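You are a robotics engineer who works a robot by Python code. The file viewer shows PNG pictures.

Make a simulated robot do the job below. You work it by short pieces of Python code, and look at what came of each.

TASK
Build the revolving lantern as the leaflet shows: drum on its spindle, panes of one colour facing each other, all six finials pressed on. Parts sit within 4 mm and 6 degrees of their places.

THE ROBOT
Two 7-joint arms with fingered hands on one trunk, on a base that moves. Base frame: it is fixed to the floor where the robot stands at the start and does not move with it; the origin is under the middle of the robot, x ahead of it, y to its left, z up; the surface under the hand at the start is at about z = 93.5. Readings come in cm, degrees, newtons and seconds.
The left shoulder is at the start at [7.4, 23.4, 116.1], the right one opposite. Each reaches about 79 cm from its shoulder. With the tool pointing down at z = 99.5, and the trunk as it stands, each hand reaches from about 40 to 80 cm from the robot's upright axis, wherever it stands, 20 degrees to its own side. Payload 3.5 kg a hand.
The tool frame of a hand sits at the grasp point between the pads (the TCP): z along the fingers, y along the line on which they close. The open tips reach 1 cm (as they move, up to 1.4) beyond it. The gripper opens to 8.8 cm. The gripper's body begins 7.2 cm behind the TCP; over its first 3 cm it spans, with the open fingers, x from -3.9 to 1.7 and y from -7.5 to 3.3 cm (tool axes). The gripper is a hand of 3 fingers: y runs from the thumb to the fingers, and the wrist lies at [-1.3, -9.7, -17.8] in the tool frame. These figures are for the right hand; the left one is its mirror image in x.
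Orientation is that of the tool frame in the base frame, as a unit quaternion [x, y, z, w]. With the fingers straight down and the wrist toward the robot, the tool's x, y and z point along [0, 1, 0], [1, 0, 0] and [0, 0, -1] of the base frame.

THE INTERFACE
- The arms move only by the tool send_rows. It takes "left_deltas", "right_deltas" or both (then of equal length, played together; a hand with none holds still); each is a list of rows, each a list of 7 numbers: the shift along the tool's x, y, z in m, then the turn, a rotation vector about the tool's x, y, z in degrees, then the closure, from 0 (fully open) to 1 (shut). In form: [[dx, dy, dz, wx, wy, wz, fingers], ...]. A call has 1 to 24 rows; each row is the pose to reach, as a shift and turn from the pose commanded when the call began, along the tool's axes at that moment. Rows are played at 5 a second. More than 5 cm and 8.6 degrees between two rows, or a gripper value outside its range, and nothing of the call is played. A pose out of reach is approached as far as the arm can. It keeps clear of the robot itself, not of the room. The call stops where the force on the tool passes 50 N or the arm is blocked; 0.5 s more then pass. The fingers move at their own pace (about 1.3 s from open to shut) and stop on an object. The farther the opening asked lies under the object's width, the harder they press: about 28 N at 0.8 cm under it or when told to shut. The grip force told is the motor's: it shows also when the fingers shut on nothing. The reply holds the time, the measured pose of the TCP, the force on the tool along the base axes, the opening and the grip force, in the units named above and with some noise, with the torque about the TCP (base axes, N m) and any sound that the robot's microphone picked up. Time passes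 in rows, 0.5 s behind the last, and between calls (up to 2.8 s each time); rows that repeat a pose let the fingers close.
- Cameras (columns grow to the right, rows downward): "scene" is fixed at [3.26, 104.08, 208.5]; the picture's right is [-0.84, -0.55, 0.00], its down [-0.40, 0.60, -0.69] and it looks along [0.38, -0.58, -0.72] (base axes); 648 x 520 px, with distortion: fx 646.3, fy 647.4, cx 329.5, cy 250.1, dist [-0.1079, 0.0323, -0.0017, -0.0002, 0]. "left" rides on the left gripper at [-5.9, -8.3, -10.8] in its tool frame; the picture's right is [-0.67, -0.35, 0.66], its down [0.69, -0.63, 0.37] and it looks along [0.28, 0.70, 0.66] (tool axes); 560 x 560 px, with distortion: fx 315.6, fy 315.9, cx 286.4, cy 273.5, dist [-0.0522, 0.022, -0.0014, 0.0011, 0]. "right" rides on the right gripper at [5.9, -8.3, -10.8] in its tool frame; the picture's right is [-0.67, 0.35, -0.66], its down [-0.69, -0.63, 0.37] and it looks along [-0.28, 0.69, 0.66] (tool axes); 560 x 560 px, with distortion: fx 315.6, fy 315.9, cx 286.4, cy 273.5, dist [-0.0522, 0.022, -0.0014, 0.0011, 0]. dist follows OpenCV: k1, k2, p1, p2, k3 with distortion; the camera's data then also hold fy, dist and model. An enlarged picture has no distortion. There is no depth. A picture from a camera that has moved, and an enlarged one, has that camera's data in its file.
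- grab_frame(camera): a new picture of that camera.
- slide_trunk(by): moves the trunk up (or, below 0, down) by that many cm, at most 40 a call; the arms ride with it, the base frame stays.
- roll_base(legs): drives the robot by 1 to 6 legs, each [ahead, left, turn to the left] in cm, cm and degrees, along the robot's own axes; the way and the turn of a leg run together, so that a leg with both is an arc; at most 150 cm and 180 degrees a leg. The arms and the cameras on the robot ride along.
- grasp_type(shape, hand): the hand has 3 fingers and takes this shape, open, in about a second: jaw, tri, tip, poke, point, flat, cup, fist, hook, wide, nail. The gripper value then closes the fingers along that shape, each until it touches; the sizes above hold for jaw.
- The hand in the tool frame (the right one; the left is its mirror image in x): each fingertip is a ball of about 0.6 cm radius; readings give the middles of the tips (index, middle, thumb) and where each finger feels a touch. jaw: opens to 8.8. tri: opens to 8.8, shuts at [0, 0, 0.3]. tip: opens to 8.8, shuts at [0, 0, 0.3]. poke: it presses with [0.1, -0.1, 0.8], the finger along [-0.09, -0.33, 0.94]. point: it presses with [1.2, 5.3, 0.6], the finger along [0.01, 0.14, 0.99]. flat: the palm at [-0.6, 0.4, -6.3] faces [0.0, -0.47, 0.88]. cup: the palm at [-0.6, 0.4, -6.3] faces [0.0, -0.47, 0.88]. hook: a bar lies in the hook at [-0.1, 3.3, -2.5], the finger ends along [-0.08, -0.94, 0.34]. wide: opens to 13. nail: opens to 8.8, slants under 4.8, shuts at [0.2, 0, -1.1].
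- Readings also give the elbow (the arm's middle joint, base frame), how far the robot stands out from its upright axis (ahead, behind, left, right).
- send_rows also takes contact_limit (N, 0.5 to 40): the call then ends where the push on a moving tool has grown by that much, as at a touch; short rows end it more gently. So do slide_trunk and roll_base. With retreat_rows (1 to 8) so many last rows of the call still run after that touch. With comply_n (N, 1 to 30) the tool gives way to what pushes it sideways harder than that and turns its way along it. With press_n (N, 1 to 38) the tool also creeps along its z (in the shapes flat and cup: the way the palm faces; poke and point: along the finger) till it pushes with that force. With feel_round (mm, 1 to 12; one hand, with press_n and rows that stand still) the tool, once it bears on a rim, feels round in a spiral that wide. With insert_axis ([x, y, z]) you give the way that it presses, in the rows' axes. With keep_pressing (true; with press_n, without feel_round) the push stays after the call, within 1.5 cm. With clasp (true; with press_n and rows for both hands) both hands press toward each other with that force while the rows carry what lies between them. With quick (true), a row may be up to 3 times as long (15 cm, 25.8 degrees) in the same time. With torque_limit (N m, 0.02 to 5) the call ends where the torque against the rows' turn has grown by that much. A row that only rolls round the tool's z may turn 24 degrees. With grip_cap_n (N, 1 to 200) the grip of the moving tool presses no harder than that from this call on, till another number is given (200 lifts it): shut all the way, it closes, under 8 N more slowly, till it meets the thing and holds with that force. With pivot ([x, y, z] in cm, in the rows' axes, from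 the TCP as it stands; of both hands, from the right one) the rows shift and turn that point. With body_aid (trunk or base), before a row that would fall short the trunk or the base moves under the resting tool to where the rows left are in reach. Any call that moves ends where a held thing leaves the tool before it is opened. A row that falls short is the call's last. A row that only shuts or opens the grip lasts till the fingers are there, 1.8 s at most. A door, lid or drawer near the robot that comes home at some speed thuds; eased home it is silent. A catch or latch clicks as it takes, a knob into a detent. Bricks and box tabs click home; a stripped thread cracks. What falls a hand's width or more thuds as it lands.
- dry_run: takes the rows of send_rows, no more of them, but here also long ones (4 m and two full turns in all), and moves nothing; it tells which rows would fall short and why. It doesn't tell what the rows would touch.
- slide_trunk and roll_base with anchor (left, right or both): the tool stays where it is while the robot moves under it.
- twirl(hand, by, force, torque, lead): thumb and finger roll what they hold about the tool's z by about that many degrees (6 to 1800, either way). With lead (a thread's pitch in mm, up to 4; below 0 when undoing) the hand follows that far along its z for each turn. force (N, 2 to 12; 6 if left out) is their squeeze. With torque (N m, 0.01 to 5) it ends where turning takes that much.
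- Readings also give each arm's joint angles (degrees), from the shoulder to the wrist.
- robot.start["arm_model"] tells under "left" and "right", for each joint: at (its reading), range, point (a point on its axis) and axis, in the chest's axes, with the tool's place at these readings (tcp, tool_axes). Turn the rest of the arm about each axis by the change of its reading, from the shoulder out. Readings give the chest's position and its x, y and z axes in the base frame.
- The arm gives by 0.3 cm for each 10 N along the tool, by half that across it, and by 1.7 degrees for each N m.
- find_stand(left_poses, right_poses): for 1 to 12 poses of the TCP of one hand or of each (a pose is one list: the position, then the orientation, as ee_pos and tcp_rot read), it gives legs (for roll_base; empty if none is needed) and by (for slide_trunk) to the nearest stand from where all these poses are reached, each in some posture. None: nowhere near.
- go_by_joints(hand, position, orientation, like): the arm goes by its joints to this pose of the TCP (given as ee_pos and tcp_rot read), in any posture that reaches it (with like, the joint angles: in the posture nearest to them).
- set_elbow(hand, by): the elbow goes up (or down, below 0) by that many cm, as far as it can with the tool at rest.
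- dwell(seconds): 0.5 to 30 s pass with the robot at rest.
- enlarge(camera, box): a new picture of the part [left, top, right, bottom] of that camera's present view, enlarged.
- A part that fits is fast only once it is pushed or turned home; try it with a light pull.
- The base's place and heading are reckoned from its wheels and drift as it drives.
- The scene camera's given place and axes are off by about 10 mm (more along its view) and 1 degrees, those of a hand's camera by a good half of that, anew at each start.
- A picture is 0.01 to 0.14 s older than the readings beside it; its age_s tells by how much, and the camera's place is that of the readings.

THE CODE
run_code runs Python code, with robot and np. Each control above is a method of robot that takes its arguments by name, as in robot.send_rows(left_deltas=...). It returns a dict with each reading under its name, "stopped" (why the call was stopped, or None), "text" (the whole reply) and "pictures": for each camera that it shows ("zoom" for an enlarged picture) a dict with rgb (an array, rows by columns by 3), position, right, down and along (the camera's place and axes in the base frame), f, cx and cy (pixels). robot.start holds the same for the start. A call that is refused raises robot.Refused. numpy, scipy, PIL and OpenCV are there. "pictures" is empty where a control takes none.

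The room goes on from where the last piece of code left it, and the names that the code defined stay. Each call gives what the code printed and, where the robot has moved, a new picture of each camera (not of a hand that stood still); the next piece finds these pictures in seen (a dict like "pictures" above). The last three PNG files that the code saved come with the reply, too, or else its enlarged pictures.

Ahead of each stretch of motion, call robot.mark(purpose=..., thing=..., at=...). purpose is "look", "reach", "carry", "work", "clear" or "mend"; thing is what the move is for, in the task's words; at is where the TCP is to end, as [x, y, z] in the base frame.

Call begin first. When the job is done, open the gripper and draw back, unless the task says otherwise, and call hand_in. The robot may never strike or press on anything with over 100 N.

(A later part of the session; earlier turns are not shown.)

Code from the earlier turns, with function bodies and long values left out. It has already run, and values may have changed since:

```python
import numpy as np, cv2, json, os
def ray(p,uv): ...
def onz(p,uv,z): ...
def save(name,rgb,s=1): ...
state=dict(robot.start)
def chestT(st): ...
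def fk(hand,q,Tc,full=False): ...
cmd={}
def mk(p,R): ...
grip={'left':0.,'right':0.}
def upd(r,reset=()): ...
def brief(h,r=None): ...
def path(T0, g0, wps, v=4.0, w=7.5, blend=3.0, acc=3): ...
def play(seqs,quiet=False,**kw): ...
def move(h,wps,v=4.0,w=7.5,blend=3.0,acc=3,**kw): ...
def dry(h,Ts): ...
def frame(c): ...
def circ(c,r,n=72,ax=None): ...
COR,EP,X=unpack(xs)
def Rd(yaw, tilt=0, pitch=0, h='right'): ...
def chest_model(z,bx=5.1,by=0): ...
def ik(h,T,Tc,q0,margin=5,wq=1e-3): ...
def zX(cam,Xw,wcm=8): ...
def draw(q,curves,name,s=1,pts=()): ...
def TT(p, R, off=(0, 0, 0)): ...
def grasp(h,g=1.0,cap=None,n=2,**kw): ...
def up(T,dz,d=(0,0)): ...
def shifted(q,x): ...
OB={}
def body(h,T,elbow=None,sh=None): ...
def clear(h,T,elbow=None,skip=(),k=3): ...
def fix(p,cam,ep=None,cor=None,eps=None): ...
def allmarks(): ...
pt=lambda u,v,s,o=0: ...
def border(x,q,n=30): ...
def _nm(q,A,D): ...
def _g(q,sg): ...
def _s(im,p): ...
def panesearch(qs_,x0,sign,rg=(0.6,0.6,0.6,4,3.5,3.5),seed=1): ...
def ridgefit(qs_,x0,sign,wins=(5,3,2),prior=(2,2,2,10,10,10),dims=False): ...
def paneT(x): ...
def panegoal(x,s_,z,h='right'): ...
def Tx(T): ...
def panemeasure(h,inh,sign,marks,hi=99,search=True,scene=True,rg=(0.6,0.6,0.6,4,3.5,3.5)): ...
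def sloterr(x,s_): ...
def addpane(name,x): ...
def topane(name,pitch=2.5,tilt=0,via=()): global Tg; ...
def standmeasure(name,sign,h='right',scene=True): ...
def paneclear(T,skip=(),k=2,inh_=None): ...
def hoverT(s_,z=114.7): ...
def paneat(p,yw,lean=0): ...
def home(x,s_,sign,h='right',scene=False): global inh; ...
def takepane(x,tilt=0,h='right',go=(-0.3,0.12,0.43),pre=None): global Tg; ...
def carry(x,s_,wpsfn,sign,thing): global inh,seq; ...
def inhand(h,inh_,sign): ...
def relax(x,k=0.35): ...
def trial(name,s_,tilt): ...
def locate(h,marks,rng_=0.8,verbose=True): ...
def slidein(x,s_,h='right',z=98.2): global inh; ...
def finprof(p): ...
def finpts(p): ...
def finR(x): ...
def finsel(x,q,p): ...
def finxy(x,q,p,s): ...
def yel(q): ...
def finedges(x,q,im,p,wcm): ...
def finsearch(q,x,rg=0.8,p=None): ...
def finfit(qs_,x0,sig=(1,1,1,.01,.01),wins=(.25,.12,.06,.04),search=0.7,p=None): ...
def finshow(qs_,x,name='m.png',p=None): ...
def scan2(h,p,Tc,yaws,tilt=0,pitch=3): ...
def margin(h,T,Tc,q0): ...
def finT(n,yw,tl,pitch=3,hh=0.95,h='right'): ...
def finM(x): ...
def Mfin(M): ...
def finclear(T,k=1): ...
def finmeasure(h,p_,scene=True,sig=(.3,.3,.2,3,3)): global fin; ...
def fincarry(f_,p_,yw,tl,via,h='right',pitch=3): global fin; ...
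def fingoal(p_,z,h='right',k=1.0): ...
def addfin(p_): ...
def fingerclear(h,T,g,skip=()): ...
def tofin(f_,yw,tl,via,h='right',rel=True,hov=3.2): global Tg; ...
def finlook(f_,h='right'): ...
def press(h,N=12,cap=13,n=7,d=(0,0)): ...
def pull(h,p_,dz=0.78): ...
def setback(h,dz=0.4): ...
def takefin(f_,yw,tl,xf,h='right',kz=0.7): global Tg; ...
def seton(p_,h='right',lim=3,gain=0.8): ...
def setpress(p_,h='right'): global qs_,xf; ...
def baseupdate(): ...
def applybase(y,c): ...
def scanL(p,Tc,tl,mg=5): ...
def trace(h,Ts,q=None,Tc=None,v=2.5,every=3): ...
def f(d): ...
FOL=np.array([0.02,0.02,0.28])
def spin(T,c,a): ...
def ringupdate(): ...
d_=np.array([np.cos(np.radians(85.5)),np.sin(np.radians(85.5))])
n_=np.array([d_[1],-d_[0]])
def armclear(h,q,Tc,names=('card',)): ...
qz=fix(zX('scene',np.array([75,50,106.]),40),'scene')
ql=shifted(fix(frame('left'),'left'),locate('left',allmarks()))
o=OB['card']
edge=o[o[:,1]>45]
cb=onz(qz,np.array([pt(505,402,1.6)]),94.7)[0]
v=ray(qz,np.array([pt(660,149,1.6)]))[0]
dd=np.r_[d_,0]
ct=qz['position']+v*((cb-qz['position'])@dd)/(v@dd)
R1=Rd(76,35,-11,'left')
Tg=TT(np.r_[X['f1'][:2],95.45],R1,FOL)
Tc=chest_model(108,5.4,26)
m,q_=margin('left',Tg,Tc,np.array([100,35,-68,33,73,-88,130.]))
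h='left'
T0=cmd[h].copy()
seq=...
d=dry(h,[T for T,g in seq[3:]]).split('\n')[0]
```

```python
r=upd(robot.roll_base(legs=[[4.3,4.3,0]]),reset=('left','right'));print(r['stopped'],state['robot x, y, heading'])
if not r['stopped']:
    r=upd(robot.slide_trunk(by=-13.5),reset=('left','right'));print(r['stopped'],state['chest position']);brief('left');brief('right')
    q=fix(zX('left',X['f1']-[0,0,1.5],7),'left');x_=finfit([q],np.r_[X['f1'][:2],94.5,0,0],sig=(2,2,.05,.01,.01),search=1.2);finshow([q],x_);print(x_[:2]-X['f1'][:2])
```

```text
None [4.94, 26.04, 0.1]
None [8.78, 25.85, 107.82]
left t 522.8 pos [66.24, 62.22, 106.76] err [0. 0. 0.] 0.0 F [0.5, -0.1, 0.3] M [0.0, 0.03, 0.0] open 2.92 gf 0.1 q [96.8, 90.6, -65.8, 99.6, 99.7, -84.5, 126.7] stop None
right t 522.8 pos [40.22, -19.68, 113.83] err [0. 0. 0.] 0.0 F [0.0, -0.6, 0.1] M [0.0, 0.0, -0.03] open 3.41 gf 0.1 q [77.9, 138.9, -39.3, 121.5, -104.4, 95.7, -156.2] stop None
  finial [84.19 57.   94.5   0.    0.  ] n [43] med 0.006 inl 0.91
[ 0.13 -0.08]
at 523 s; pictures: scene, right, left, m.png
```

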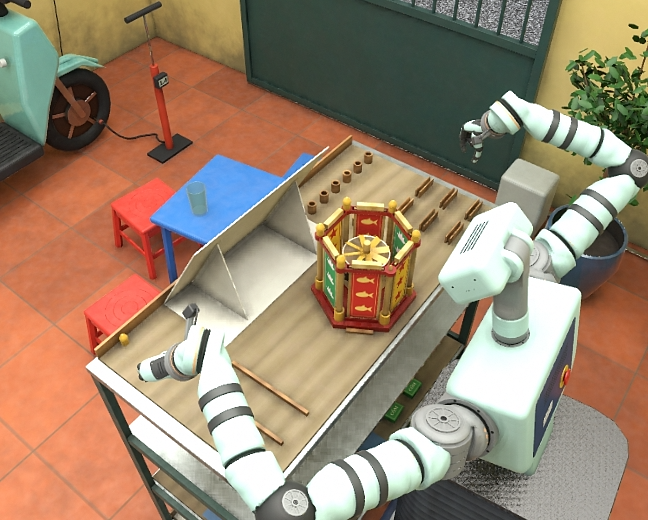

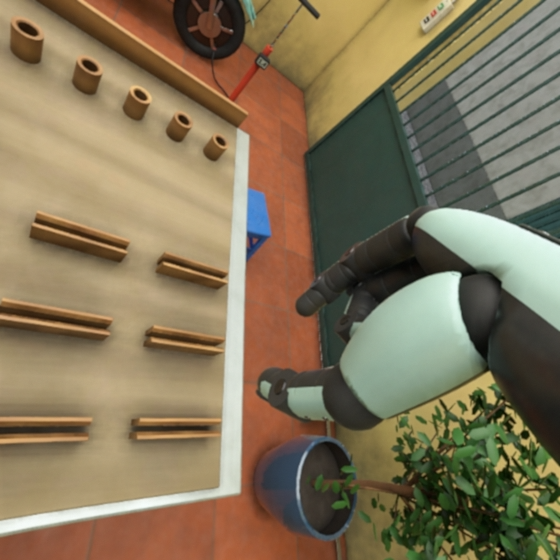

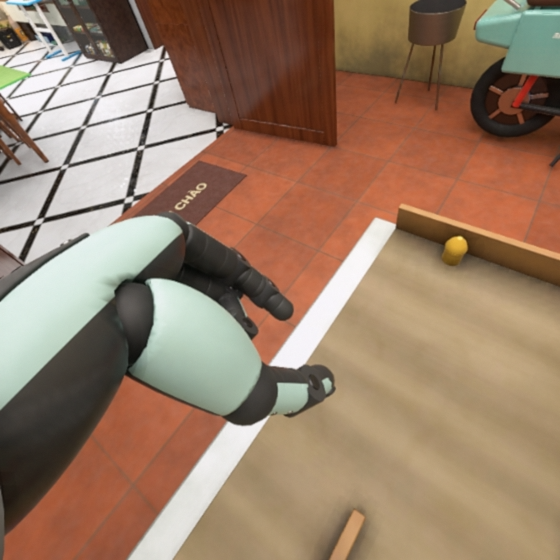

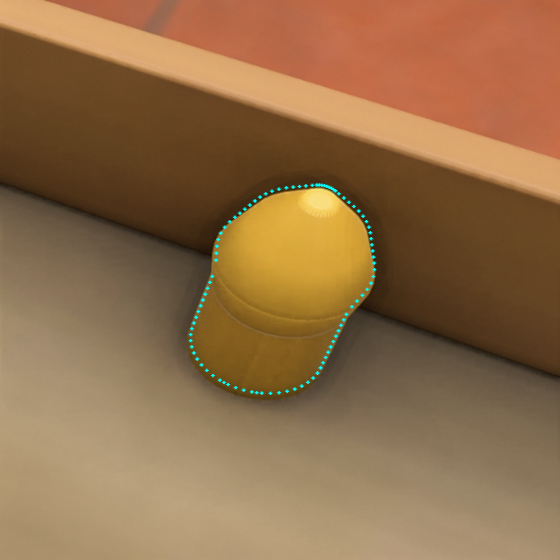

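```python
h='left'
def fingpts(T,g):
    w=4.4*(1-g)+0.6;L=[(0,w,.3,.6),(0,w+.5,.55,.3),(-.45,w+.6,-1.15,.55),(.45,w+.6,-1.15,.55),(0,w+.6,-1.15,.8),(0,w+1.2,-3.2,.95),(0,-w,.3,.6),(0,-w-.5,.55,.3),(0,-w-.6,-1.2,.8),(0,-w-1.2,-3.3,1.1),(0.9,-.2,-3.2,.85),(1.1,2.4,-3.6,.95)]
    L=np.array(L);L[:,:3]+=FOL-[0,0,.3];return np.c_[L[:,:3]@T[:3,:3].T+T[:3,3],L[:,3]]
def railclear(T,g):
    P_=fingpts(T,g);o=OB['rail'];D=np.linalg.norm(P_[:,None,:3]-o[None,:,:3],axis=-1)-P_[:,3:4]-o[None,:,3];return D.min(1).round(2).min(),int(D.min(1).argmin()),round((P_[:,2]-P_[:,3]).min()-94.5,2)
for yw_,tl,pit in ((76,35,-11),(80,35,-11),(82,37,-10),(84,38,-10)):
    R1=Rd(yw_,tl,pit,'left');Tg=TT(np.r_[X['f1'][:2],95.5],R1,FOL);m,q_=margin('left',Tg,chestT(state),np.array([100,35,-68,33,73,-88,130.]))
    print(yw_,tl,pit,railclear(Tg,0.7),m,q_.round(),armclear('left',q_,chestT(state),('cardedge',)))
R1=Rd(81,37,-10,'left');Tg=TT(np.r_[X['f1'][:2],95.5],R1,FOL);Tp=up(Tg,2.8,(-1.7,0.3))
seq=path(cmd[h],0.66,[(up(Tg,6.5,(-5.5,3.0)),0.66),(Tp,0.66)],v=3,w=5,blend=3)
q=np.array(state['left_joint angles']);cl=[]
for T,g in seq+[(Tg,0)]:
    q,e=ik('left',T,chestT(state),q,margin=1,wq=3e-3);cl.append(armclear('left',q,chestT(state),('cardedge',)))
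print(cl);d=dry(h,[T for T,g in seq]+[Tg]).split('\n')[0];print(d)
if d.startswith('every') and min(cl)[0]>2:
    robot.mark(purpose='reach',thing='finial',at=Tg[:3,3].round(1).tolist())
    r=play({h:seq},contact_limit=None) if False else play({h:seq})
    xf=finlook('f1','left');q=zX('scene',np.array([79,53,102.]),26);save('a.png',q['rgb'],1.5)
```

```text
76 35 -11 (np.float64(0.29), 0, np.float64(0.1)) 25 [ 93.  47. -63.  46.  75. -77. 131.] (4.3, 'cable')
80 35 -11 (np.float64(0.42), 0, np.float64(0.1)) 25 [ 94.  46. -64.  45.  74. -80. 136.] (3.8, 'j6')
82 37 -10 (np.float64(0.5), 0, np.float64(0.13)) 25 [ 93.  46. -65.  48.  72. -81. 142.] (3.4, 'j6')
84 38 -10 (np.float64(0.56), 0, np.float64(0.14)) 25 [ 93.  46. -65.  49.  71. -82. 145.] (3.1, 'j6')
[(10.8, 'cam'), (9.4, 'cam'), (7.7, 'cam'), (6.7, 'cam'), (6.1, 'cam'), (5.5, 'cable'), (4.6, 'cable'), (3.9, 'cable'), (3.6, 'cable'), (3.5, 'cable')]
every row is in reach
left t 525.6 pos [82.38, 57.47, 98.31] err [ 0.09  0.09 -0.36] 0.39 F [0.6, 0.2, -0.2] M [-0.02, -0.01, 0.01] open 2.92 gf 0.0 q [97.3, 53.7, -71.6, 58.8, 78.7, -83.2, 145.9] stop None
no marks
  actual-cmd [ 0.14 -0.05 -0.27] [-0.3  -0.05 -0.29]
  finial [84.11 56.85 94.5   0.    0.  ] n [21] med 0.006 inl 1.0
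  moved [ 0.06 -0.23]
at 526 s; pictures: scene, left, m.png, a.png
```

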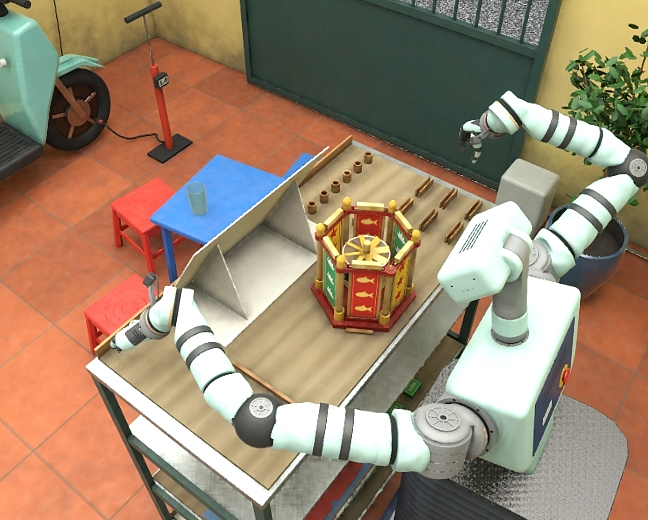

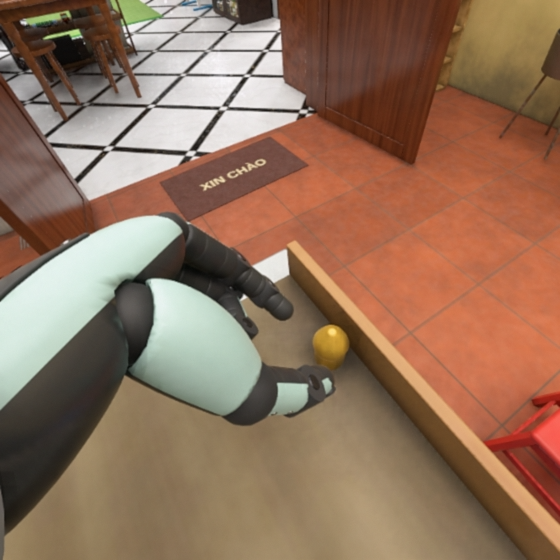

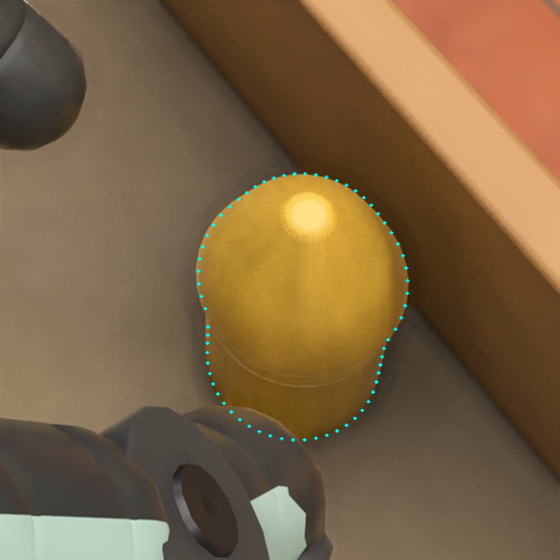

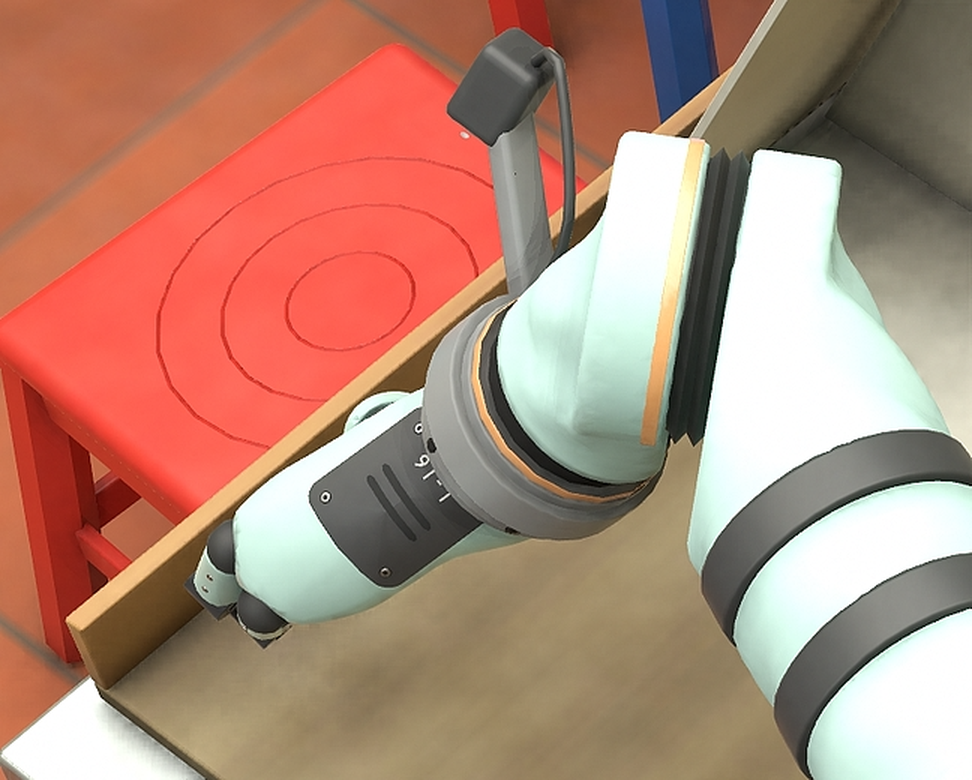

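```python
h='left'
xf=finlook('f1','left')
print(xf, list(OB.keys()))
```

```text
no marks
  actual-cmd [0. 0. 0.] [-0.21 -0.03 -0.21]
  finial [84.11 56.85 94.5   0.    0.  ] n [21] med 0.004 inl 0.86
  moved [ 0.05 -0.23]
[84.11 56.85 94.5   0.    0.  ] ['drum', 'postC', 'card', 'postB', 'postD', 'postE', 'postA', 'postF', 'ring', 'pCD', 'pAF', 'pAB', 'pDE', 'pBC', 'pEF', 'finE', 'finB', 'hY1', 'hG1', 'hR1', 'hR2', 'hG2', 'finA', 'finF', 'finC', 'rail', 'cardedge']
at 526 s; pictures: m.png
```

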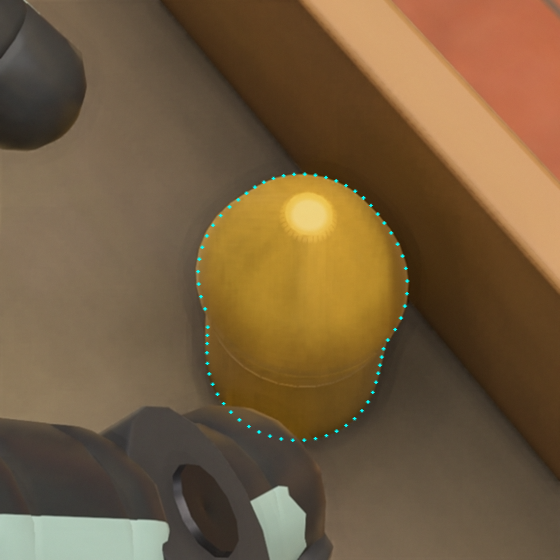

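```python
R1=Rd(81,37,-10,'left')
X['f1'][:2]=xf[:2]
Tg=TT([xf[0],xf[1],95.5],R1,FOL)
print(Tg, cmd['left'])
seq=path(cmd['left'],grip['left'],[(up(Tg,1.3,(-0.7,0.25)),0.68),(Tg,0.69)],v=1.0,blend=0.5,acc=2)
for T,g in seq: print(T[:3,3].round(2),round(g,2),railclear(T,g),clear('left',T,k=2))
print(dry('left',[T for T,g in seq]))
q=grab=robot.grab_frame(camera='left')['pictures']['left']
from PIL import Image
save('l.png',q['rgb'])
print(state['left_fingertips'],state['left_opening'] if 'left_opening' in state else [k for k in state])
```

```text
[[-0.79  0.26  0.56 83.96]
 [ 0.12  0.96 -0.26 56.9 ]
 [-0.6  -0.14 -0.79 95.74]
 [ 0.    0.    0.    1.  ]] [[-0.79  0.26  0.56 82.34]
 [ 0.13  0.96 -0.27 57.38]
 [-0.6  -0.14 -0.79 98.27]
 [ 0.    0.    0.    1.  ]]
[82.57 57.32 97.96] 0.66 (np.float64(1.79), 0, np.float64(2.34)) [(2.8, 'cable', 'card'), (3.6, 'cable', 'cardedge')]
[83.02 57.21 97.36] 0.67 (np.float64(1.32), 0, np.float64(1.74)) [(2.7, 'wrist', 'card'), (3.6, 'cable', 'cardedge')]
[83.42 57.09 96.73] 0.68 (np.float64(0.92), 0, np.float64(1.11)) [(2.6, 'wrist', 'card'), (3.5, 'cable', 'cardedge')]
[83.78 56.97 96.07] 0.69 (np.float64(0.56), 0, np.float64(0.46)) [(2.5, 'wrist', 'card'), (3.4, 'cable', 'cardedge')]
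[83.96 56.9  95.74] 0.69 (np.float64(0.38), 0, np.float64(0.13)) [(2.5, 'wrist', 'card'), (3.3, 'cable', 'cardedge')]
every row is in reach
left fingertips at the last pose, as now bent (base frame): [[84.7, 58.7, 95.4], [81.2, 57.7, 98.6], [83.6, 54.6, 96.0]]
[[-0.01, 2.17, 0.29], [0.66, -0.36, -3.89], [0.02, -2.18, 0.29]] 2.92
at 526 s; pictures: scene, l.png
```

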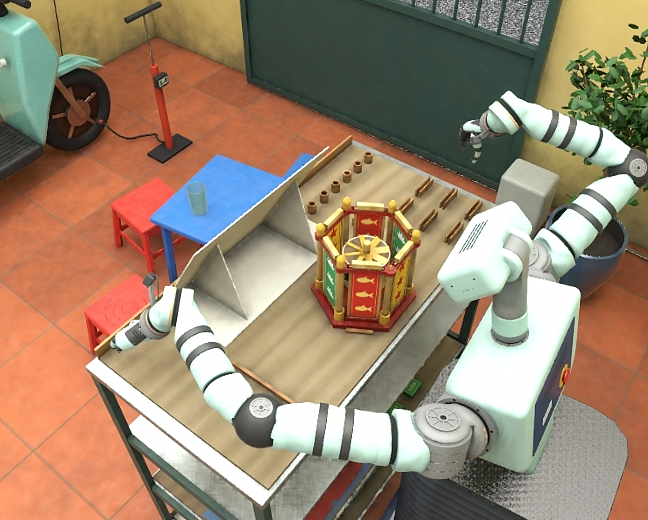

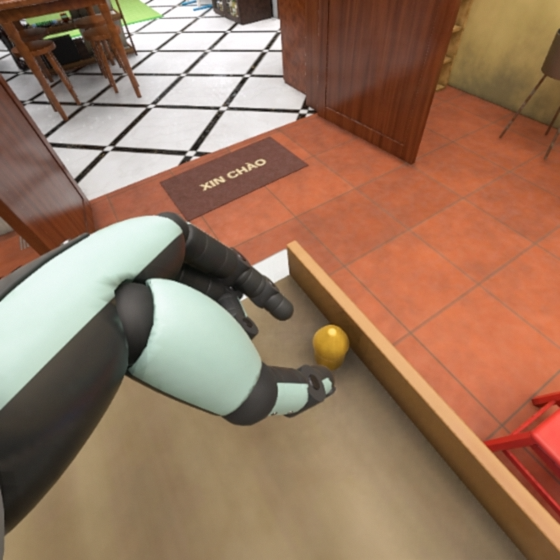

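```python
h='left'
Tg=TT([xf[0],xf[1],95.52],R1,FOL)
robot.mark(purpose='reach',thing='finial',at=[round(float(a),1) for a in Tg[:3,3]])
r=move(h,[(up(Tg,1.3,(-0.7,0.25)),0.68),(Tg,0.70)],v=1.0,blend=0.5,acc=2,contact_limit=3)
print(r['stopped'])
if not r['stopped']:
    r=grasp(h,0.95,cap=7,n=2)
    print(r['text'])
    qf=fix(zX(h,[xf[0],xf[1],96],7),h); save('a.png',qf['rgb'])
```

```text
left t 527.4 pos [84.12, 56.79, 96.08] err [ 0.08 -0.06  0.19] 0.27 F [0.2, -1.0, -0.4] M [0.0, -0.01, -0.01] open 2.64 gf 0.0 q [96.2, 48.7, -71.8, 50.9, 76.1, -78.5, 142.5] stop None
None
left t 528.5 pos [84.12, 56.77, 96.05] err [ 0.08 -0.08  0.16] 0.27 F [0.7, -0.5, 0.6] M [0.0, -0.02, 0.05] open 1.35 gf 7.9 q [96.2, 48.6, -71.8, 50.9, 76.1, -78.5, 142.5] stop None
[[-0.04, 1.32, 0.26], [0.7, -0.3, -4.54], [-0.05, -1.16, 0.26]] ['left_touch: [[-0.06, 0.92, 0.3], -, [-0.09, -0.86, 0.24]]']
time: 528.5
left_ee_pos: [84.12, 56.77, 96.05]
left_tcp_rot: [0.103, 0.939, -0.109, 0.309]
left_force: [0.7, -0.5, 0.6]
left_mean force: [-0.04, -0.06, 0.07]
left_ft_torque: [0.0, -0.02, 0.05]
left_opening: 1.35
left_grip_force: 7.9
left_shape: tip
left_fingertips: [[-0.04, 1.32, 0.26], [0.7, -0.3, -4.54], [-0.05, -1.16, 0.26]]
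left_touch: [[-0.06, 0.92, 0.3], -, [-0.09, -0.86, 0.24]]
left_joint angles: [96.2, 48.6, -71.8, 50.9, 76.1, -78.5, 142.5]
left_elbow: [42.52, 60.73, 109.88]
right_ee_pos: [40.47, -19.8, 113.55]
right_tcp_rot: [0.889, 0.459, -0.003, -0.001]
right_force: [1.0, 0.2, 0.0]
right_mean force: [0.24, 0.13, -0.15]
right_ft_torque: [0.0, -0.02, -0.02]
right_opening: 3.41
right_grip_force: 0.0
right_shape: tip
right_fingertips: [[-0.03, 2.2, 0.29], [-0.71, -0.35, -4.0], [-0.1, -2.25, 0.16]]
right_joint angles: [78.1, 138.8, -39.6, 121.6, -104.5, 95.6, -156.2]
right_elbow: [4.93, -21.56, 123.63]
left joints allow a turn about the tool's z of: [120.0, -20.0]
trunk travel left (down, up): [-16.0, 29.4]
robot x, y, heading: [4.92, 26.01, 0.1]
stands out: [80.8, 26.1, 41.1, 55.0]
chest position: [9.07, 25.75, 107.88]
chest axes: [[0.9732, 0.0022, -0.2299], [-0.0021, 1.0, 0.0006], [0.2299, -0.0001, 0.9732]]
at 529 s; pictures: scene, left, a.png
```

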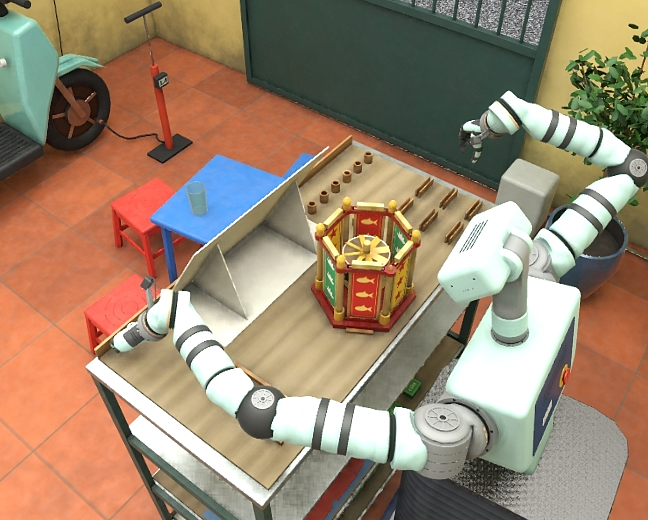

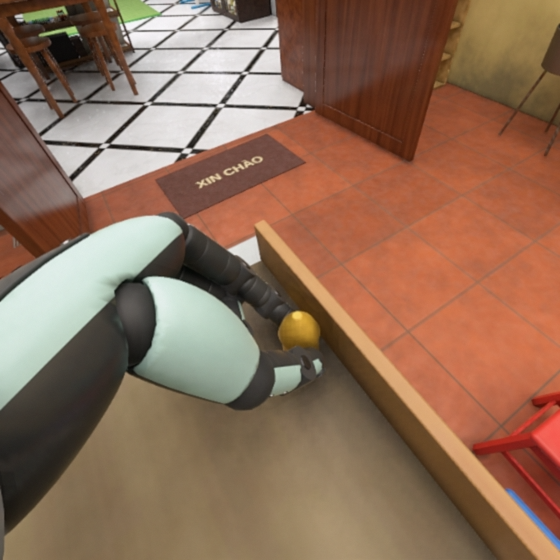

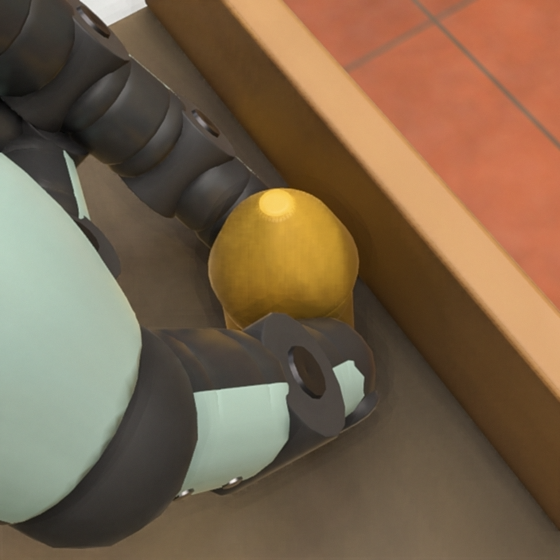

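```python
fin=np.linalg.inv(cmd[h])@finM([xf[0],xf[1],94.5,0,0]); fin0=fin.copy()
print(fin)
x,qs_=finmeasure(h,'D',scene=False,sig=(.3,.3,.15,10,10))
print(x,fin)
```

```text
[[-0.79  0.12 -0.6   0.63]
 [ 0.26  0.96 -0.14  0.16]
 [ 0.56 -0.26 -0.79  1.08]
 [ 0.    0.    0.    1.  ]]
no marks
  actual-cmd [ 0.07 -0.02  0.07] [-0.18  0.01 -0.28]
  finial [84.19 56.81 94.57 -0.18 -0.89] n [16] med 0.008 inl 1.0
  to post [ 45.14  34.46 -18.48] in hand [0.62 0.14 1.1 ]
[84.19 56.81 94.57 -0.18 -0.89] [[-0.8   0.13 -0.59  0.62]
 [ 0.26  0.96 -0.14  0.14]
 [ 0.55 -0.26 -0.8   1.1 ]
 [ 0.    0.    0.    1.  ]]
at 529 s; pictures: m.png
```

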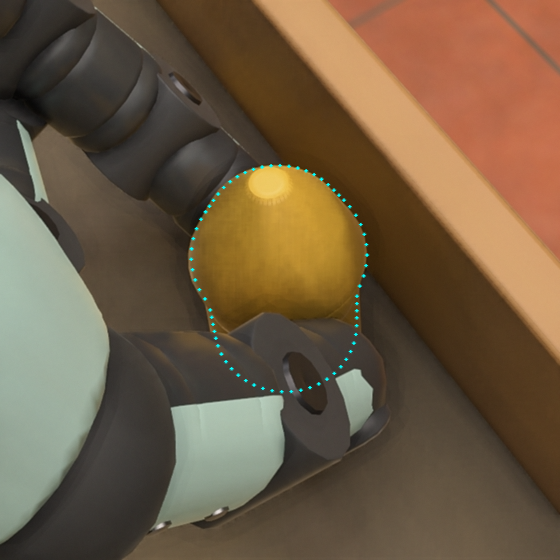

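```python
ringupdate()
Tc=chestT() if chestT.__code__.co_argcount==0 else chestT(state)
q0=np.array(state['left_joint angles'])
for yw in (-10,-20,-33,-45,-60):
  for pt in (-10,0):
    Ts=TT(np.r_[X['TD'][:2],113.05+0.98],Rd(yw,37,pt,h),FOL)
    m,q_=margin(h,Ts,Tc,np.array([60,60,-60,110,60,-60,60.]))
    print(yw,pt,clear(h,Ts,k=2),fingerclear(h,Ts,0.85,skip=('ring','postD')),fingerclear(h,Ts,0.70,skip=('ring','postD')),m,np.round(q_))
```

```text
  ring moved [-0.02  0.11] -0.09 n 6 res 0.02 centre [47.44 17.06]
-10 -10 [(3.1, 'knuckle', 'pCD'), (3.8, 'knuckle', 'finC')] (0.1, 'pCD') (0.3, 'pCD') 15 [120.  63. -56. 129. 121. -76. 125.]
-10 0 [(3.7, 'knuckle', 'pCD'), (4.6, 'knuckle', 'ring')] (0.2, 'pCD') (0.3, 'pCD') 10 [ 101.   42.  -29.  134.  119. -119.  153.]
-20 -10 [(2.9, 'knuckle', 'pCD'), (3.5, 'knuckle', 'finC')] (0.2, 'pDE') (0.5, 'pDE') 20 [  92.   31.  -18.  124.  131. -128.  138.]
-20 0 [(3.4, 'knuckle', 'pCD'), (4.4, 'knuckle', 'finC')] (0.4, 'pCD') (0.6, 'pCD') 10 [116.  63. -52. 133. 113. -75. 122.]
-33 -10 [(2.9, 'knuckle', 'pCD'), (3.6, 'knuckle', 'finC')] (-0.0, 'pDE') (0.2, 'pDE') 25 [ 97.  44. -30. 119. 131. -99. 106.]
-33 0 [(3.3, 'knuckle', 'pCD'), (4.1, 'knuckle', 'finC')] (0.1, 'pDE') (0.4, 'pDE') 15 [109.  62. -48. 128. 120. -71. 101.]
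-45 -10 [(3.2, 'knuckle', 'pCD'), (3.9, 'knuckle', 'finC')] (-0.3, 'pDE') (-0.1, 'pDE') 25 [101.  49. -39. 113. 139. -89.  84.]
-45 0 [(3.3, 'knuckle', 'pCD'), (4.0, 'knuckle', 'finC')] (-0.1, 'pDE') (0.1, 'pDE') 20 [104.  58. -44. 122. 129. -72.  84.]
-60 -10 [(3.7, 'knuckle', 'pCD'), (4.1, 'palm2', 'finC')] (-0.6, 'pDE') (-0.6, 'pDE') 15 [100.  43. -38. 105. 149. -96.  71.]
-60 0 [(3.5, 'knuckle', 'pCD'), (4.1, 'palm2', 'finC')] (-0.5, 'pDE') (-0.4, 'pDE') 25 [ 97.  49. -37. 113. 139. -84.  69.]
at 529 s; pictures: 3873_zoom.png, 3874_zoom.png, 3875_zoom.png
```

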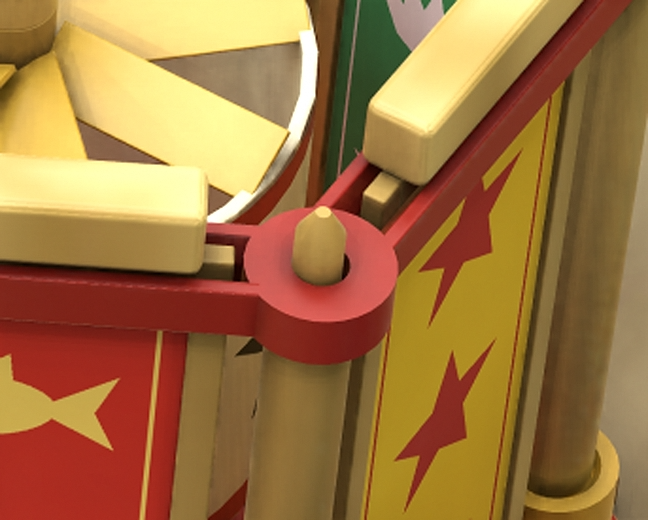

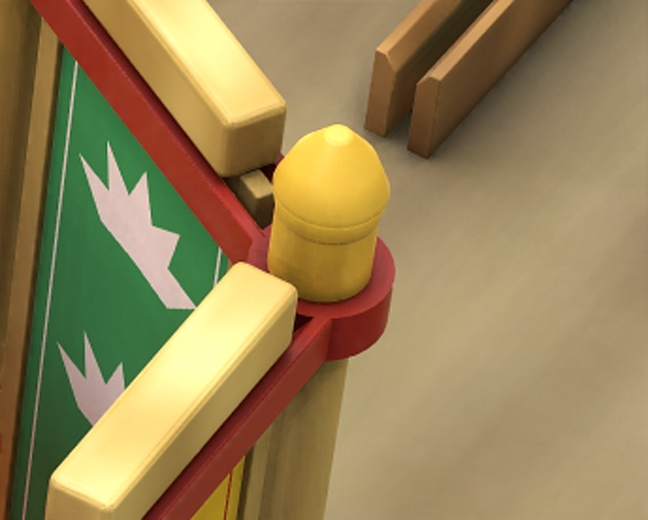

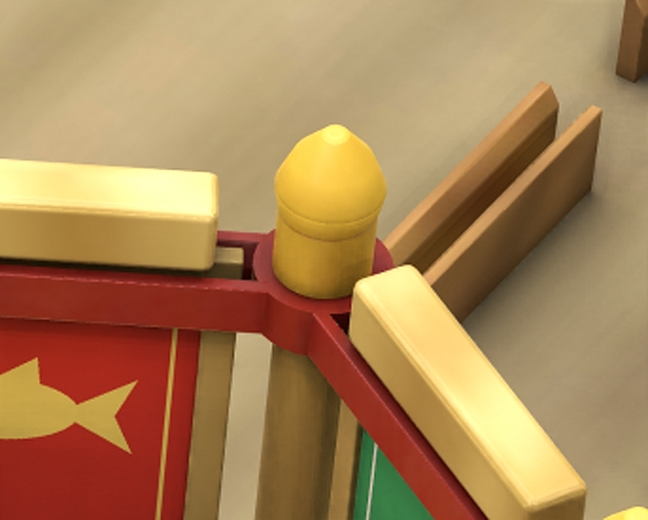

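```python
T0=cmd[h].copy();g=grip[h]
Th=TT(np.r_[X['TD'][:2],115.05],Rd(-19,37,-10,h),fin[:3,3])
wps=[up(T0,4.0,(-1.6,0.9)),mk([75,62,106],Rd(64,37,-10,h)),mk([60,56,115],Rd(25,37,-10,h)),mk([45,36,120],Rd(-10,37,-10,h)),up(Th,2.2,(0.2,1.2)),Th]
seq=path(T0,g,[(T,g) for T in wps],v=3.5,w=6.5,blend=3.0,acc=3)
Tc=chestT(state);q=np.array(state['left_joint angles'],float)
for T,g_ in seq:
    q,e=ik(h,T,Tc,q,margin=1,wq=3e-3)
    print(T[:3,3].round(1),clear(h,T,k=1),finclear(T),armclear(h,q,Tc,('cardedge',)),armclear(h,q,Tc,('ring','finC','finB','pCD','pBC')),q.round().astype(int),round(e,2))
print(len(seq));print(dry(h,[T for T,g_ in seq][1::2][:23]+[seq[-1][0]]))
```

```text
[83.6 57.1 96.8] [(2.5, 'wrist', 'card')] [(0.7, 'rail')] (3.5, 'j6') (26.2, 'forearm') [ 96  49 -72  52  77 -79 143] 0.0
[82.8 57.6 98.8] [(2.8, 'wrist', 'card')] [(1.7, 'rail')] (3.8, 'j6') (26.7, 'forearm') [ 97  52 -71  55  79 -82 143] 0.0
[ 80.8  58.7 101.2] [(4.2, 'cable', 'card')] [(4.5, 'rail')] (5.1, 'cable') (28.2, 'forearm') [ 97  59 -70  64  81 -83 141] 0.0
[ 78.4  60.1 103.2] [(5.4, 'cam', 'card')] [(7.7, 'rail')] (6.5, 'cam') (29.7, 'j6') [ 96  66 -67  72  85 -82 136] 0.0
[ 76.   61.3 105.1] [(6.6, 'cam', 'card')] [(10.8, 'rail')] (7.8, 'cam') (31.1, 'j6') [ 96  73 -65  77  89 -81 129] 0.0
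[ 73.6  61.4 106.8] [(7.4, 'cam', 'card')] [(13.8, 'rail')] (8.6, 'cam') (32.0, 'j6') [ 95  78 -63  82  94 -80 122] 0.0
[ 71.2  60.5 108.3] [(8.4, 'cam', 'card')] [(13.3, 'card')] (9.5, 'cam') (31.6, 'cam') [ 95  82 -61  87  99 -79 117] 0.0
[ 68.8  59.5 109.7] [(10.1, 'cam', 'card')] [(12.7, 'card')] (11.0, 'cam') (30.5, 'cam') [ 94  86 -59  91 104 -78 111] 0.0
[ 66.4  58.6 111.1] [(12.2, 'cam', 'card')] [(12.2, 'card')] (13.0, 'cam') (29.7, 'cam') [ 94  89 -57  94 110 -78 105] 0.0
[ 64.   57.6 112.6] [(13.8, 'thumbbase', 'card')] [(12.0, 'card')] (15.1, 'thumbbase') (29.3, 'cam') [ 94  92 -55  96 116 -79  99] 0.0
[ 61.6  56.6 114. ] [(14.1, 'knuckle', 'card')] [(11.9, 'card')] (15.5, 'knuckle') (29.2, 'cam') [ 95  94 -53  98 123 -80  93] 0.0
[ 59.4  55.  115.1] [(13.4, 'knuckle', 'card')] [(11.9, 'card')] (14.6, 'knuckle') (28.6, 'cam') [ 95  96 -51 100 128 -81  90] 0.0
[ 57.4  52.5 115.9] [(12.3, 'knuckle', 'card')] [(12.0, 'card')] (13.5, 'knuckle') (27.2, 'cam') [ 97  96 -50 103 131 -82  89] 0.0
[ 55.4  49.8 116.5] [(11.8, 'knuckle', 'card')] [(12.9, 'card')] (12.7, 'knuckle') (24.9, 'thumbbase') [ 98  95 -49 106 134 -83  90] 0.0
[ 53.4  47.2 117.2] [(12.0, 'knuckle', 'card')] [(14.4, 'card')] (12.7, 'knuckle') (22.5, 'thumbbase') [100  94 -48 109 137 -84  90] 0.0
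[ 51.4  44.6 117.9] [(13.0, 'knuckle', 'card')] [(16.0, 'finC')] (13.4, 'knuckle') (20.3, 'thumbbase') [102  92 -48 111 139 -85  91] 0.0
[ 49.4  41.9 118.5] [(14.5, 'knuckle', 'card')] [(13.2, 'finC')] (14.8, 'knuckle') (18.3, 'thumbbase') [104  90 -47 113 141 -85  92] 0.0
[ 47.5  39.3 119.2] [(16.0, 'knuckle', 'finC')] [(10.7, 'finC')] (16.3, 'knuckle') (16.0, 'knuckle') [107  87 -46 114 143 -86  94] 0.0
[ 45.5  36.6 119.7] [(13.7, 'knuckle', 'finC')] [(8.6, 'finC')] (17.9, 'knuckle') (13.7, 'knuckle') [109  84 -46 116 144 -86  95] 0.0
[ 43.9  33.7 119.7] [(11.2, 'knuckle', 'finC')] [(6.8, 'finC')] (19.6, 'knuckle') (11.2, 'knuckle') [111  80 -47 117 143 -85  98] 0.0
[ 42.5  30.7 119.3] [(8.8, 'knuckle', 'finC')] [(5.5, 'finC')] (21.5, 'knuckle') (8.8, 'knuckle') [114  75 -48 119 140 -83 101] 0.0
[ 41.1  27.6 119. ] [(7.1, 'knuckle', 'finC')] [(3.9, 'pCD')] (23.7, 'knuckle') (7.1, 'knuckle') [116  70 -49 120 137 -81 104] 0.0
[ 39.7  24.6 118.6] [(6.4, 'knuckle', 'finC')] [(2.6, 'pCD')] (26.1, 'knuckle') (6.4, 'knuckle') [118  65 -50 120 134 -80 107] 0.0
[ 39.2  23.2 117.3] [(5.6, 'knuckle', 'finC')] [(0.9, 'postD')] (27.1, 'knuckle') (5.6, 'knuckle') [118  63 -51 122 131 -78 109] 0.0
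[ 39.1  22.6 116.3] [(4.9, 'knuckle', 'finC')] [(-0.0, 'postD')] (27.2, 'j5') (4.9, 'knuckle') [117  62 -52 123 128 -77 110] 0.0
25
every row is in reach
left fingertips at the last pose, as now bent (base frame): [[40.2, 21.8, 116.0], [40.6, 25.5, 119.6], [37.9, 22.9, 116.3]]
at 529 s; pictures: scene
```

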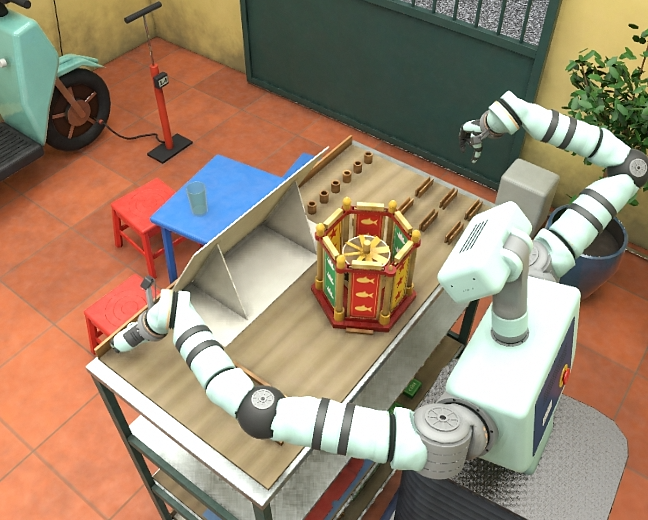

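```python
seq=path(T0,g,[(T,g) for T in wps],v=3.7,w=6.9,blend=3.0,acc=3);print(len(seq))
robot.mark(purpose='carry',thing='finial',at=[round(float(a),1) for a in Th[:2,3]]+[114.3])
r=play({h:seq});print(state[h+'_fingertips'],r['stopped'],[l for l in r['text'].split('\n') if 'sound' in l or 'touch' in l])
x,qs_=finmeasure(h,'D',sig=(.3,.3,.2,6,6))
print(fin)
```

```text
23
left t 533.5 pos [39.2, 22.37, 116.58] err [-0.02 -0.2   0.14] 0.18 F [-0.2, 0.0, -0.3] M [0.02, 0.0, -0.02] open 1.37 gf 6.8 q [118.1, 61.1, -52.2, 122.5, 128.4, -77.1, 111.4] stop None
[[-0.02, 1.19, 0.34], [0.68, -0.17, -4.89], [0.01, -1.02, 0.2]] None ['left_touch: [[-0.07, 0.96, 0.35], -, [-0.08, -0.79, 0.18]]']
locate left 11 [ 0.05 -0.31  0.16 -0.03  0.02 -0.01] res 1.1
  actual-cmd [-0.1  -0.44  0.27] [0.18 0.2  0.24]
  finial [ 38.91  22.01 115.32  -1.56   1.66] n [31, 1] med 0.006 inl 0.88
  to post [-0.12 -0.47  2.27] in hand [0.59 0.14 1.12]
[[ 0.28  0.77 -0.57  0.59]
 [ 0.9  -0.41 -0.13  0.14]
 [-0.33 -0.48 -0.81  1.12]
 [ 0.    0.    0.    1.  ]]
at 534 s; pictures: scene, left, m.png
```

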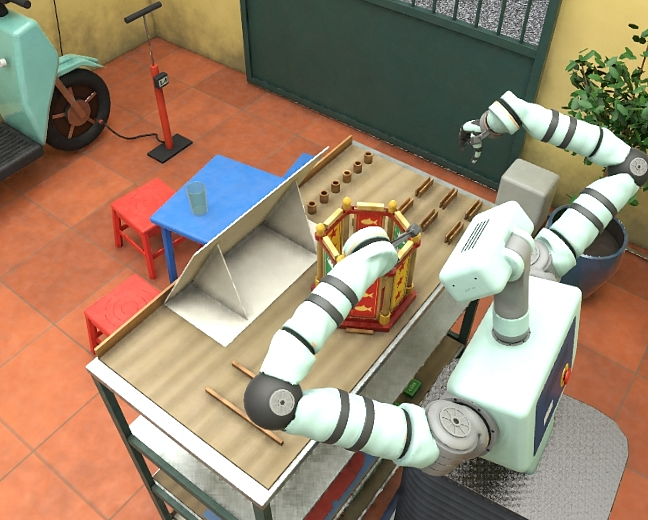

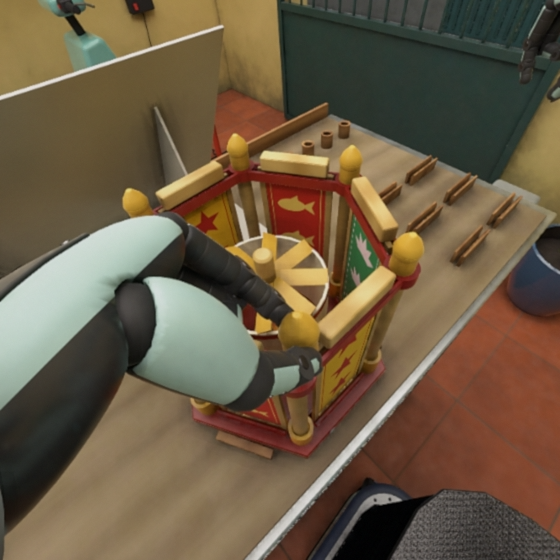

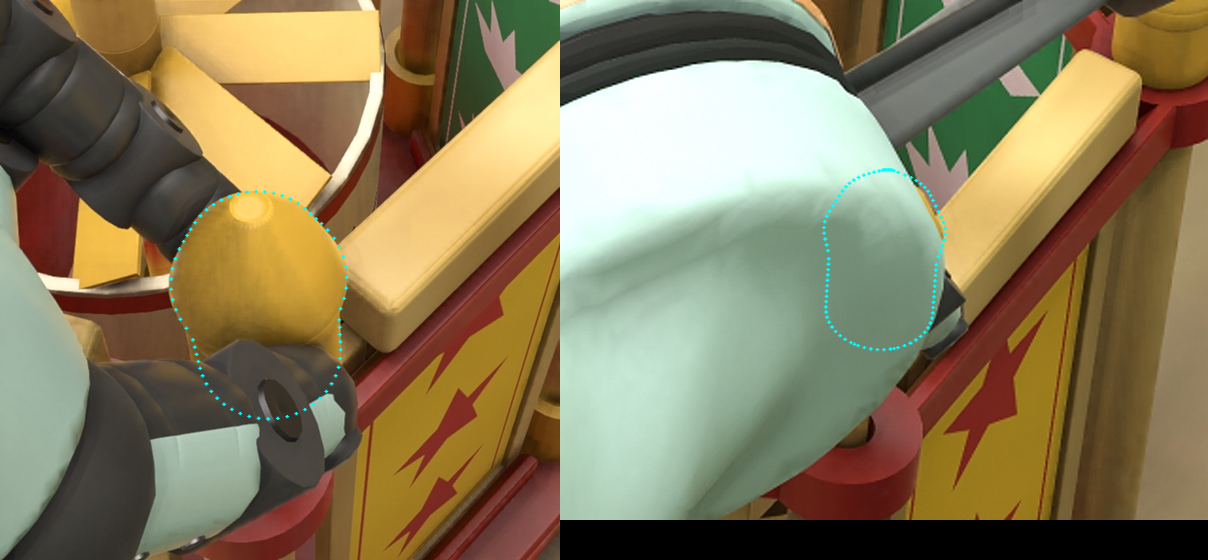

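```python
robot.mark(purpose='carry',thing='finial',at=[39.1,22.4,114.3])
r=seton('D',h,gain=0.9)
print(r['stopped'])
x,qs_=finmeasure(h,'D',scene=False,sig=(.3,.3,.2,4,4))
print(fin, (fin@[0,0,0.95,1])[:3], (fin@[0,0,1.03,1])[:3])
qs=fix(zX('scene',X['TD']+[0,0,0.3],7),'scene');save('a.png',draw(qs,[circ(X['TD'],1.2)],None,1.3))
```

```text
left t 536.4 pos [39.3, 22.87, 114.3] err [0. 0. 0.] 0.0 F [0.2, -0.1, 1.3] M [-0.03, -0.03, 0.04] open 1.46 gf 7.3 q [116.0, 61.9, -53.0, 125.8, 124.9, -75.9, 111.7] stop stopped in row 11 (left hand): the force on the tool changed by as much as was asked; the commanded pose now lies on the row's line, as far along as the tool got
[[-0.03, 1.1, 0.27], [0.68, -0.17, -4.89], [-0.07, -1.21, 0.24]] []
stopped in row 11 (left hand): the force on the tool changed by as much as was asked; the commanded pose now lies on the row's line, as far along as the tool got
locate left 8 [ 0.06 -0.38  0.31  0.02  0.04 -0.03] res 1.9
  actual-cmd [-0.05 -0.26  0.35] [0.08 0.29 0.05]
  finial [ 38.99  22.44 113.26  -1.81   1.76] n [31] med 0.011 inl 1.0
  to post [-0.04 -0.03  0.21] in hand [0.52 0.09 1.17]
[[ 0.29  0.78 -0.55  0.52]
 [ 0.91 -0.41 -0.11  0.09]
 [-0.32 -0.47 -0.83  1.17]
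 [ 0.    0.    0.    1.  ]] [-0.   -0.02  0.38] [-0.05 -0.03  0.32]
at 536 s; pictures: scene, left, m.png, a.png
```

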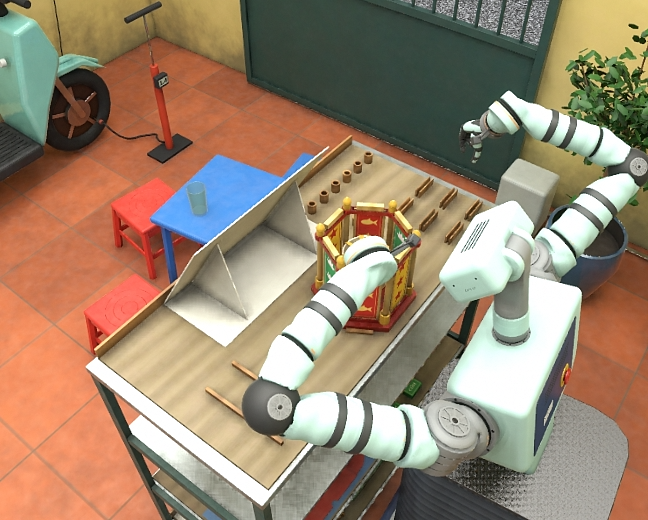

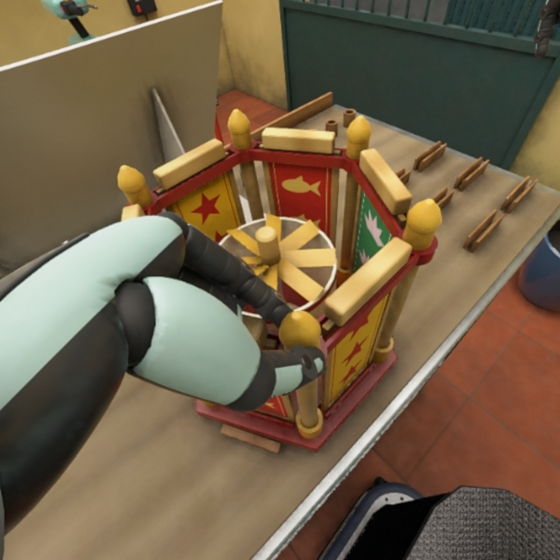

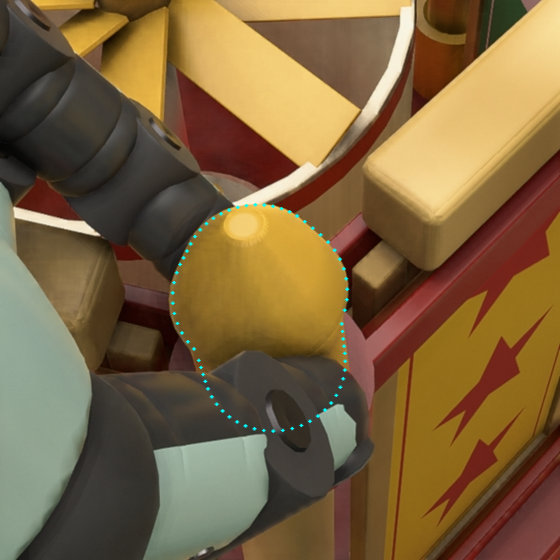

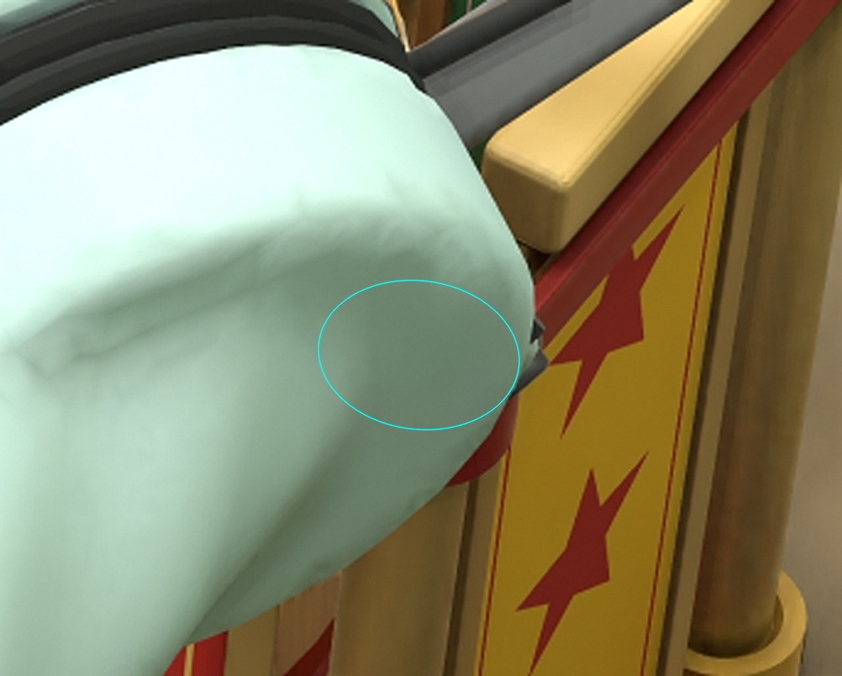

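```python
robot.mark(purpose='work',thing='finial',at=[39.1,22.4,114.0])
r=press(h,11,11,n=6)
x,qs_=finmeasure(h,'D',scene=False,sig=(.3,.3,.2,4,4))
print((fin@[0,0,0.95,1])[:3])
```

```text
left t 537.8 pos [39.34, 23.03, 114.1] err [0. 0. 0.] 0.0 F [0.2, -0.5, 8.7] M [-0.02, -0.06, 0.04] open 1.37 gf 10.9 q [115.5, 62.1, -53.0, 126.3, 124.1, -75.4, 111.7] stop None
dz -0.55 [[-0.04, 1.03, 0.22], [0.68, -0.17, -4.89], [-0.01, -1.23, 0.3]] ['left_mean force: [0.39, -0.21, 6.53]', 'left_touch: [[-0.07, 0.76, 0.31], -, [-0.09, -0.9, 0.22]]']
locate left 8 [-0.09 -0.35  0.25  0.1  -0.06 -0.16] res 2.7
  actual-cmd [-0.1  -0.44  0.25] [-0.01  0.26  0.18]
  finial [ 39.02  22.39 112.99  -1.06   0.92] n [30] med 0.006 inl 0.93
  to post [-0.02 -0.08 -0.06] in hand [0.49 0.13 1.16]
[-0.05  0.02  0.38]
at 538 s; pictures: scene, m.png
```

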